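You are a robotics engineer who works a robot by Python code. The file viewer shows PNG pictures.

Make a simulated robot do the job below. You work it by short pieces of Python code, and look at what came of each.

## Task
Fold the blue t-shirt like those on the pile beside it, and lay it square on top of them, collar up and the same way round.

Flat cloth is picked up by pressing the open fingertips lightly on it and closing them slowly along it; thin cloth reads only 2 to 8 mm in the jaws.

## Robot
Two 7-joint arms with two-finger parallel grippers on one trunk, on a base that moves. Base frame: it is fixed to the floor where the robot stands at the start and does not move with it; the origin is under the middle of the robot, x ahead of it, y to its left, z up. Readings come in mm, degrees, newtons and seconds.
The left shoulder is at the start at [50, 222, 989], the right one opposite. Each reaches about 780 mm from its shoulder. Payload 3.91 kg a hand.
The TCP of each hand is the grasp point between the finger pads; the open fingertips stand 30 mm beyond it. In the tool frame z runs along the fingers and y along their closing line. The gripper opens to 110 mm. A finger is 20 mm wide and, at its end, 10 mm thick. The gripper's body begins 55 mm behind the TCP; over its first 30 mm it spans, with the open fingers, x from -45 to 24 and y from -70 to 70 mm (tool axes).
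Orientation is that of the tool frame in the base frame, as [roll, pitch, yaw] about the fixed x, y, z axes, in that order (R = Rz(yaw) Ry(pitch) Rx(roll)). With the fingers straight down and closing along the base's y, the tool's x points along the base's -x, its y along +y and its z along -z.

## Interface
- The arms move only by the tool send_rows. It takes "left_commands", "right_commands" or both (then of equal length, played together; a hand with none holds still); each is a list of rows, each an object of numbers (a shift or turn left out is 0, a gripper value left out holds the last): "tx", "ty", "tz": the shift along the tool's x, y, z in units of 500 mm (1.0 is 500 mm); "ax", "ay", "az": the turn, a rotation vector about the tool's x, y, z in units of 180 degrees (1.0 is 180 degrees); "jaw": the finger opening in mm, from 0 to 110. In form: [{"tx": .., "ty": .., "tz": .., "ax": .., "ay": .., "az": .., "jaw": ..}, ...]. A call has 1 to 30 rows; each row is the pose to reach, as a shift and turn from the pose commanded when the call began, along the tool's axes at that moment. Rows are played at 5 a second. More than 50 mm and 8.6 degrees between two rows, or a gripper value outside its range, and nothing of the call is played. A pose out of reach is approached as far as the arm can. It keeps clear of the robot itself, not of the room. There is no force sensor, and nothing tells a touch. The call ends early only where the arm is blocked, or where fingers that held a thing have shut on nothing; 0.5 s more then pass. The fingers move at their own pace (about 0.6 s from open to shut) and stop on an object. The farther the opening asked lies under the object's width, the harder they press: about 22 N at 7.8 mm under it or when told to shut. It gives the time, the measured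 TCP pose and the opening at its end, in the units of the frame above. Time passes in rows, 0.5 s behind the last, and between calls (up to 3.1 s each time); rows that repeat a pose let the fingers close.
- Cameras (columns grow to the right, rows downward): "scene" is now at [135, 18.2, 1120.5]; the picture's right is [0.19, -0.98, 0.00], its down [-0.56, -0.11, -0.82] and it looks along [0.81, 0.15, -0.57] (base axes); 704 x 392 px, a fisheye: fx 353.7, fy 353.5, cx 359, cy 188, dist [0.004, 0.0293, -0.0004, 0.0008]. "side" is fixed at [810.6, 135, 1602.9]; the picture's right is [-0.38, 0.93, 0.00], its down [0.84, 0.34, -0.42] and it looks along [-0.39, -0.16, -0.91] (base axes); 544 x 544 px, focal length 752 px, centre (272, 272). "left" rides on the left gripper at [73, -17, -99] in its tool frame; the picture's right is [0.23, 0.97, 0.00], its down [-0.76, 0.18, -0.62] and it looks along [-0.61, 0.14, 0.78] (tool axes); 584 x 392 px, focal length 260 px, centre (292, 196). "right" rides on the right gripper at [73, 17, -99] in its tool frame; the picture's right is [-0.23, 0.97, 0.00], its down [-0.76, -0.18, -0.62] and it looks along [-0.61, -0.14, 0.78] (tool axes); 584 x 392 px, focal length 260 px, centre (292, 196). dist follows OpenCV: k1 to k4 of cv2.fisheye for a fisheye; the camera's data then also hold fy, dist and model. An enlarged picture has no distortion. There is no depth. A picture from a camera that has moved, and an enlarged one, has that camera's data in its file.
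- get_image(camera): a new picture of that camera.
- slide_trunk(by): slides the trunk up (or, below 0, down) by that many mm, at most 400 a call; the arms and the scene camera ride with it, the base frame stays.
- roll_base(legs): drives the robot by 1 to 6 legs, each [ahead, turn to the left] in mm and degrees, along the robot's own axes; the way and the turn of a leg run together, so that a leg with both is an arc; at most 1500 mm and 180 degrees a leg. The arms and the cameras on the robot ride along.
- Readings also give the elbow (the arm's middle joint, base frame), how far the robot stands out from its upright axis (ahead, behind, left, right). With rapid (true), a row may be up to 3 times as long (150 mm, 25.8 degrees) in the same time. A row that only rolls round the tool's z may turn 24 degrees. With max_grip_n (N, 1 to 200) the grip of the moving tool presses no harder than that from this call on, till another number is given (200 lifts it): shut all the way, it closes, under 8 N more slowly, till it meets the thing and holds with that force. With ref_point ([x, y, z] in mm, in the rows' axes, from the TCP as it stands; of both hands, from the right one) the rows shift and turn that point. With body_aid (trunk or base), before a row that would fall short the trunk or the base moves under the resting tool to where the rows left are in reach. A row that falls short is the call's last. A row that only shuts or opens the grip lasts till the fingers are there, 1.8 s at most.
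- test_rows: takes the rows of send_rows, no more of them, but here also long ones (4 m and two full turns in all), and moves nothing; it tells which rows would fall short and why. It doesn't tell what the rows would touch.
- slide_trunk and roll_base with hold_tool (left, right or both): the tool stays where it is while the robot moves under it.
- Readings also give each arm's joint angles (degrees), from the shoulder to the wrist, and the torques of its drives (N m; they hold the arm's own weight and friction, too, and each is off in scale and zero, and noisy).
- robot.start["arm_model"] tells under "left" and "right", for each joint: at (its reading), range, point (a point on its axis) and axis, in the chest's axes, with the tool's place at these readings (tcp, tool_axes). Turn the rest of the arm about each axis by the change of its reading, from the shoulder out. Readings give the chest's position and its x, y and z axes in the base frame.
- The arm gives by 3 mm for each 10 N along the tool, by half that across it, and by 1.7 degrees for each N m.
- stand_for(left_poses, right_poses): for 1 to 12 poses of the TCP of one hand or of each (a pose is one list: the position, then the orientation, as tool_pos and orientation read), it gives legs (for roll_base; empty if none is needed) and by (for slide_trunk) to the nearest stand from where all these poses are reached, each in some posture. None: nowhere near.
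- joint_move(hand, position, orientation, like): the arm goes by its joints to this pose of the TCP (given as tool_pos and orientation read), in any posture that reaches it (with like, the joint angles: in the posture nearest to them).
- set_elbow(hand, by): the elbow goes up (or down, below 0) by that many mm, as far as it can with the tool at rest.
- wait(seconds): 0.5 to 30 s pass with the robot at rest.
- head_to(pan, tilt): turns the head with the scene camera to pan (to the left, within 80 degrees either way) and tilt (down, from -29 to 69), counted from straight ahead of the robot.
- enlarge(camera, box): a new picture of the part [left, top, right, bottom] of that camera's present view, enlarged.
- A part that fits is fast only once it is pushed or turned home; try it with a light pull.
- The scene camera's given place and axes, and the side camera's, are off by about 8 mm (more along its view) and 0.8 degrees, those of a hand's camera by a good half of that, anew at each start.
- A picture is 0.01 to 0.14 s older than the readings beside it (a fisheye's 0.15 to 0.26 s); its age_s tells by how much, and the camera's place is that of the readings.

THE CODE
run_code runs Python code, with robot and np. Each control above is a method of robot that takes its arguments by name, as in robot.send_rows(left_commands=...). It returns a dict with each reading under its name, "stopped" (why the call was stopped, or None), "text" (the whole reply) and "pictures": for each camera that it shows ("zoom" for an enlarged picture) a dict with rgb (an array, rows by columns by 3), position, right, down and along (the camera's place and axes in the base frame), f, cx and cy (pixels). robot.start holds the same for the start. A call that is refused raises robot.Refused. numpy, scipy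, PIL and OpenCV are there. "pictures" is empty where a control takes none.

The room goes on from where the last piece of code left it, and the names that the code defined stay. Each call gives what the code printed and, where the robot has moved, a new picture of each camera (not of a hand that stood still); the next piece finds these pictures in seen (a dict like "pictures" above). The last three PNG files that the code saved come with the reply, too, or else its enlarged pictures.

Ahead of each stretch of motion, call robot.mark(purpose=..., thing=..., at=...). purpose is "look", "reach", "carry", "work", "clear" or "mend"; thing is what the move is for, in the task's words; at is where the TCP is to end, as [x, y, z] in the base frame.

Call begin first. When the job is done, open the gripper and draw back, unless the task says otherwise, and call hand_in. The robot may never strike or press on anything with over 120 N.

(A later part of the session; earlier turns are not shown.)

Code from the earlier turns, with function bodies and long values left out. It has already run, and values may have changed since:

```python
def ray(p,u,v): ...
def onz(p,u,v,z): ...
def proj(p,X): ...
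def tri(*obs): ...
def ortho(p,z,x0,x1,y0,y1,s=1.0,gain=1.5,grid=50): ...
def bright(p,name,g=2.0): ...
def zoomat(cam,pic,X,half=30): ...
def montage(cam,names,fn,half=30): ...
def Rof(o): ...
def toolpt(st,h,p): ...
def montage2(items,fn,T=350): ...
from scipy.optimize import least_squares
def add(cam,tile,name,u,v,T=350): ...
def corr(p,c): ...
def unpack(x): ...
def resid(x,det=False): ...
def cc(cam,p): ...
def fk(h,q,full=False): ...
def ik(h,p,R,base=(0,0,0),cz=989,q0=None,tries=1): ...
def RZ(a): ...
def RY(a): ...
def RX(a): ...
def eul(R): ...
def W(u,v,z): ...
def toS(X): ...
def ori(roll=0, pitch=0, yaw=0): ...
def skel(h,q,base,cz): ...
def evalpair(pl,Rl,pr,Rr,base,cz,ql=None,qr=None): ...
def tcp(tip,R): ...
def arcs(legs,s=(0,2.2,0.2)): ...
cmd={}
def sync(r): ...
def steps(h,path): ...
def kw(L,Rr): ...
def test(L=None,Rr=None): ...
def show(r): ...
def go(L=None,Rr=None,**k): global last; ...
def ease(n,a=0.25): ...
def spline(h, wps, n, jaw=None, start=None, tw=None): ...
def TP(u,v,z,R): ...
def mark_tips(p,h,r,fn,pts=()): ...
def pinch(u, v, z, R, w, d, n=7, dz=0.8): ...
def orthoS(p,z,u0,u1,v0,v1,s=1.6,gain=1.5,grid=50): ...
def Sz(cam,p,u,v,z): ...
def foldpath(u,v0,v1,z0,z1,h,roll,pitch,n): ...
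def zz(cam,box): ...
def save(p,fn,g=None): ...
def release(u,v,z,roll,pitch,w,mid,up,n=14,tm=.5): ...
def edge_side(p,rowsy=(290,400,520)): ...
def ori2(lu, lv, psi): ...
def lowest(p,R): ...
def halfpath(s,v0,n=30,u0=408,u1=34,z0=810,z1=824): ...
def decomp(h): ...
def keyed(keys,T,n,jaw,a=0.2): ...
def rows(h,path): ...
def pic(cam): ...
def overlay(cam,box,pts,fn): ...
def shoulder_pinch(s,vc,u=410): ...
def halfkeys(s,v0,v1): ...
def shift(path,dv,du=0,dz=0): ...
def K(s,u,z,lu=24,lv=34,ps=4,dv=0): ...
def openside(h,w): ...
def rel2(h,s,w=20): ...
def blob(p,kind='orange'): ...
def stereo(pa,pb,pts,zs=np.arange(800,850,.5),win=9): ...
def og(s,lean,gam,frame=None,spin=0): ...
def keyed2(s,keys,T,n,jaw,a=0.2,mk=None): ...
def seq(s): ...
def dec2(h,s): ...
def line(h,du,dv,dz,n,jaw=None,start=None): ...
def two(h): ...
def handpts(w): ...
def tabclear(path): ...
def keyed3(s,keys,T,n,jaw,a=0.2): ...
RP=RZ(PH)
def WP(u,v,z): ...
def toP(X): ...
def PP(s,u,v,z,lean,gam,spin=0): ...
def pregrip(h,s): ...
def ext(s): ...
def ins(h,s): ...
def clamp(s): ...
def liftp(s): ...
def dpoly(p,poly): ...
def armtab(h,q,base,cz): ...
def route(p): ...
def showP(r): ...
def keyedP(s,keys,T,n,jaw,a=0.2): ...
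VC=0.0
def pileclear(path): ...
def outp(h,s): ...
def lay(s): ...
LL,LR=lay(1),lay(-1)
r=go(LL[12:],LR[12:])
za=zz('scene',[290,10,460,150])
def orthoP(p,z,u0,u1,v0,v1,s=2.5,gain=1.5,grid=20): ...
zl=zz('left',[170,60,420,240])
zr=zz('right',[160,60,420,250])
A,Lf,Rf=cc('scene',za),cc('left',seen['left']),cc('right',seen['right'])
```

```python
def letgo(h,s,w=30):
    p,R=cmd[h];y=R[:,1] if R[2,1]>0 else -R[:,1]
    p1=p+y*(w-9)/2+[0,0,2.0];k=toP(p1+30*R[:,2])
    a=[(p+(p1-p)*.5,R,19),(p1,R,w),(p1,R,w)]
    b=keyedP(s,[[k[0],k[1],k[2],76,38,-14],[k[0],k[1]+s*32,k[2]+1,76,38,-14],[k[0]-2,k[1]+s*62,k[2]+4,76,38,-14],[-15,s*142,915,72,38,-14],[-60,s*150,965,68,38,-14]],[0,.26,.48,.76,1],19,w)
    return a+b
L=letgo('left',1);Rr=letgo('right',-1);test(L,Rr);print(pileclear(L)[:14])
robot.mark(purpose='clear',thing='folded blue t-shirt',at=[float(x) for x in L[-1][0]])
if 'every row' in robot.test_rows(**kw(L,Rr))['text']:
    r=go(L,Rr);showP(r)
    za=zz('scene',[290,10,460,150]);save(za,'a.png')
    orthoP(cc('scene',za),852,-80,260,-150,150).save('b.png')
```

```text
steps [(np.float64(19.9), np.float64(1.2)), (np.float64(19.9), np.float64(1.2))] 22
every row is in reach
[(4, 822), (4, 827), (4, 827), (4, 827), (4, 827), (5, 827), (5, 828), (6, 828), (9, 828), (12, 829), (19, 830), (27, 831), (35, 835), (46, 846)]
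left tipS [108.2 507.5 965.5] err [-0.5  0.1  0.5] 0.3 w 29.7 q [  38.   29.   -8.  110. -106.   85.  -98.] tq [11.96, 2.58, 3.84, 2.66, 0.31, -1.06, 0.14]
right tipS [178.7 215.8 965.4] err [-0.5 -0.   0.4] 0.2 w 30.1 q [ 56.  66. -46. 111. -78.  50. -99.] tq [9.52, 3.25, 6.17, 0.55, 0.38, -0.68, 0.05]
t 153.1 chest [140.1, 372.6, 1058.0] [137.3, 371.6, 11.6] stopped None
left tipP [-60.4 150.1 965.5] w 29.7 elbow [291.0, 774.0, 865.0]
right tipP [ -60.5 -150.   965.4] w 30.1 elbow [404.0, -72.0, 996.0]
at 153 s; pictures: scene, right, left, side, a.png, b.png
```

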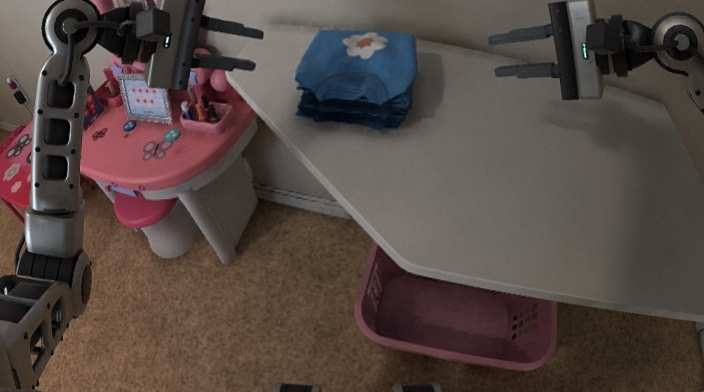

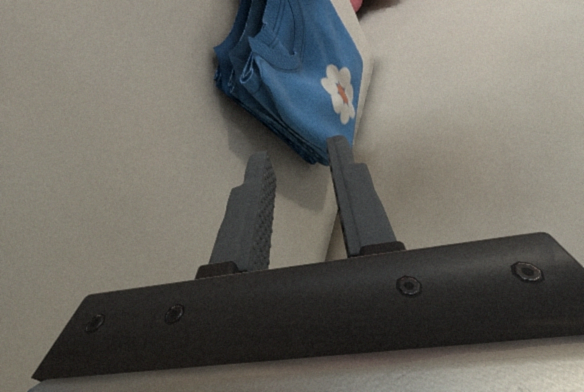

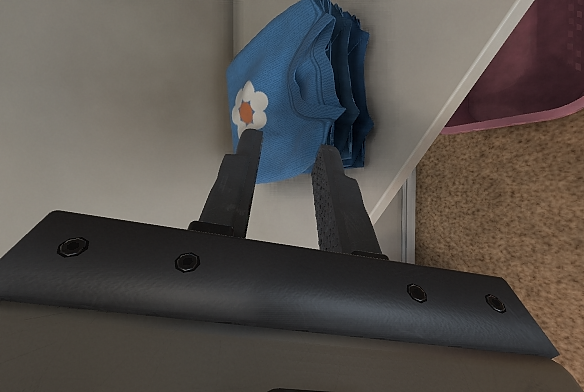

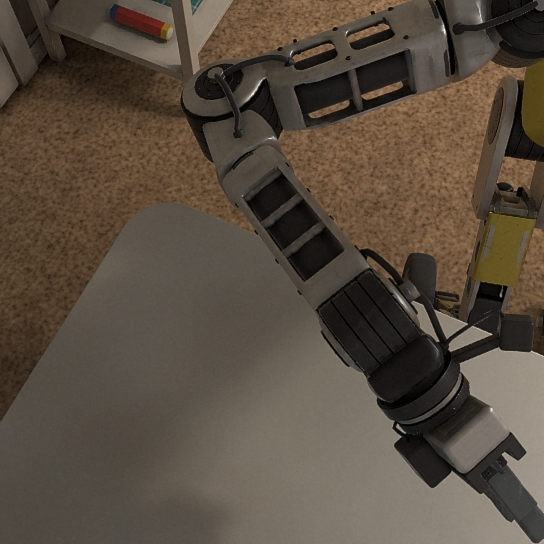

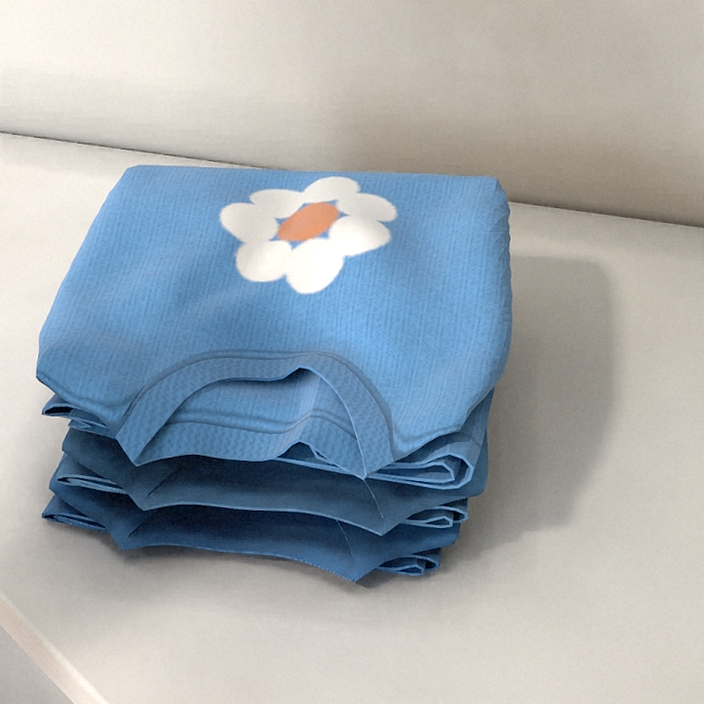

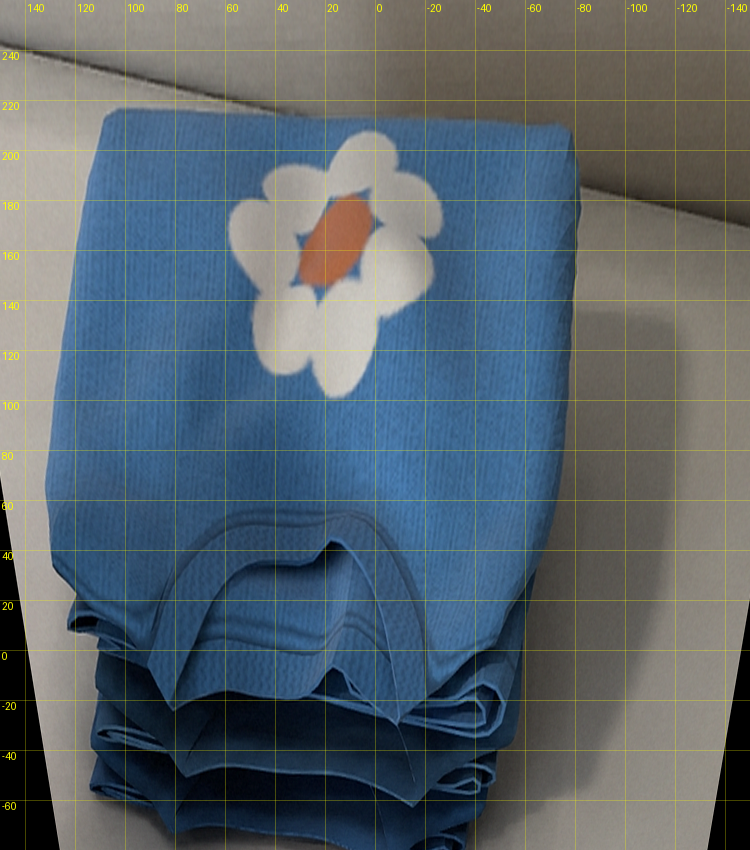

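```python
zl=zz('left',[210,0,400,190]);save(zl,'a.png');zr=zz('right',[200,0,400,180]);save(zr,'b.png')
A=cc('scene',za)
old=dict(cL=[674.3,503.2,829],cR=[692.7,406.5,828.6],hemLlow=[681.9,557.1,803.4],cRlow=[684.1,416.1,807.3],hemLtop=[686.1,548.6,824.5])
new=dict(cL=(143,510),cR=(382,535),hemLlow=(41,515),cRlow=(355,581),hemLtop=(60,478))
Xo=[];Xn=[]
for k in old:
    Xo.append(toP(old[k])[:2]);Xn.append(toP(onz(A,*new[k],old[k][2]))[:2]);print(k,Xo[-1].round(1),Xn[-1].round(1))
Xo=np.array(Xo);Xn=np.array(Xn)
def rig(p,X):c,s=np.cos(np.radians(p[2])),np.sin(np.radians(p[2]));return (X-[95,0])@np.array([[c,s],[-s,c]])+[95,0]+p[:2]
sol=least_squares(lambda p:(rig(p,Xo)-Xn).ravel(),[0,0,0]);print('pile centre shift, turn',sol.x.round(1),sol.fun.round(1))
```

```text
cL [-18.7  43.7] [-23.4  80. ]
cR [-17.9 -54.7] [-35.7 -17.5]
hemLlow [-1.6 95.4] [  2.6 129.3]
cRlow [-24.6 -43.7] [-39.8  -7.5]
hemLtop [ 1.  86.3] [  1.7 118. ]
pile centre shift, turn [-11.   20.7  -7.8] [ 0.7 -0.6  0.4 -0.6 -1.4 -0.9 -0.6  1.2  0.9  0.9]
at 153 s; pictures: a.png, b.png
```

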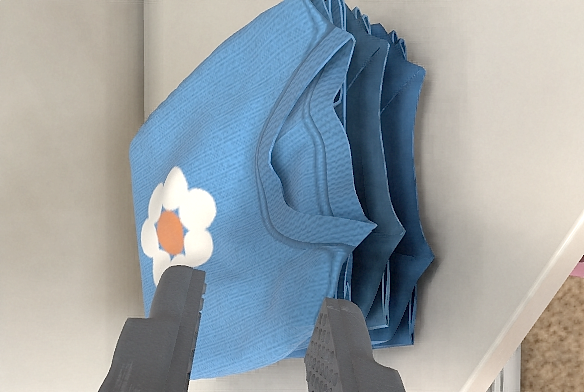

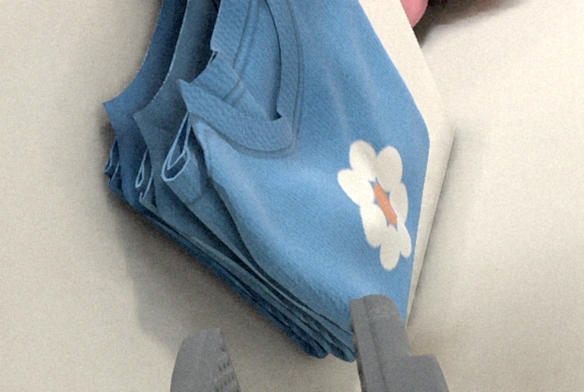

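```python
l_,r_=cc('left',zl),cc('right',zr);ps=sol.x
def toN(X):
    q=toP(X);c,s=np.cos(np.radians(ps[2])),np.sin(np.radians(ps[2]))
    return np.r_[(q[:2]-[95,0]-ps[:2])@np.array([[c,-s],[s,c]])+[95,0],q[2]]
for nm,o in dict(pile_cL=((A,143,510),(l_,406,232)),pile_cR=((A,382,535),(r_,133,117)),colL=((A,136,465),(l_,378,227)),colR=((A,364,477),(r_,178,82)),hemR=((A,472,474),(r_,165,180)),flower=((A,308,221),(l_,170,233),(r_,385,204)),farR=((A,497,179),(l_,131,150)),shR=((A,462,430),(r_,196,124),(l_,314,0))).items():
    X,res=tri(*o);print(nm,toN(X).round(1),res)
for z in(850,860,868):print(z,'farL',toN(onz(A,130,166,z)).round(),'farR',toN(onz(A,497,178,z)).round(),'hemL',toN(onz(A,42,412,z-20)).round(),'sideL',toN(onz(A,39,335,z-8)).round(),'sideR',toN(onz(A,511,330,z-8)).round())
save(zz('right',[250,90,370,180]),'a.png');save(zz('left',[215,100,375,200]),'b.png');save(zz('scene',[350,20,430,135]),'c.png')
```

```text
pile_cL [-19.1  43.9 829.4] [0.6 0.6]
pile_cR [-17.6 -54.  827.9] [0. 0.]
colL [-18.4  45.3 851. ] [0.3 0.3]
colR [-16.9 -45.3 855.5] [0.1 0.1]
hemR [ -4.7 -86.9 851.8] [0.7 0.7]
flower [1.375e+02 1.000e-01 8.729e+02] [0.6 0.8 0.3]
farR [188.9 -81.6 873.3] [0.5 0.5]
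shR [ -7.3 -73.1 871.4] [7.8 5.3 5.7]
850 farL [217. 104. 850.] farR [235. -82. 850.] hemL [ 36. 102. 830.] sideL [ 75. 113. 842.] sideR [114. -97. 842.]
860 farL [198.  99. 860.] farR [215. -82. 860.] hemL [ 23.  97. 840.] sideL [ 61. 107. 852.] sideR [ 98. -96. 852.]
868 farL [182.  94. 868.] farR [199. -82. 868.] hemL [ 13.  93. 848.] sideL [ 49. 103. 860.] sideR [ 85. -96. 860.]
at 153 s; pictures: a.png, b.png, c.png
```

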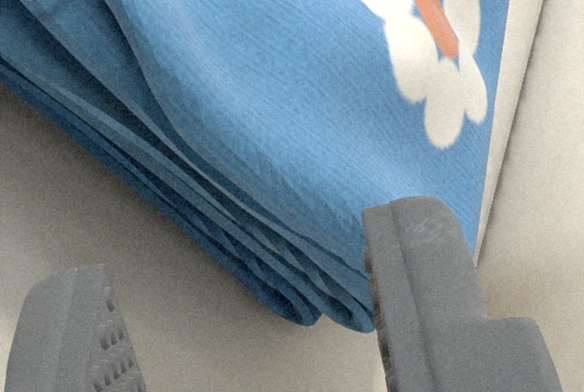

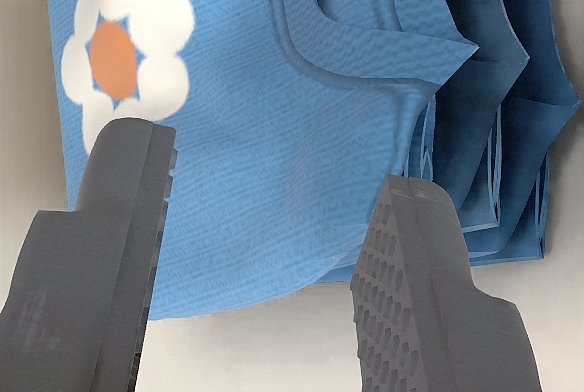

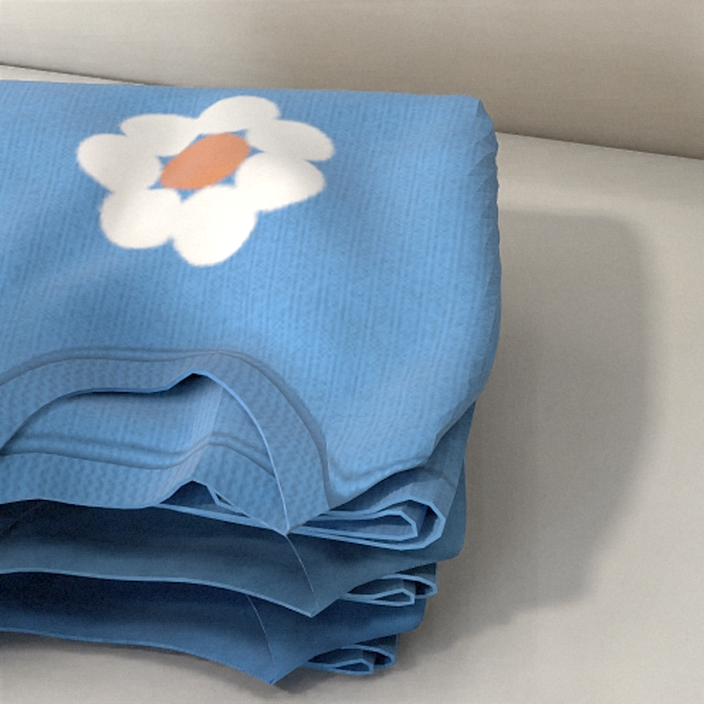

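Request:
hand_in()

```text
Handed in.
```

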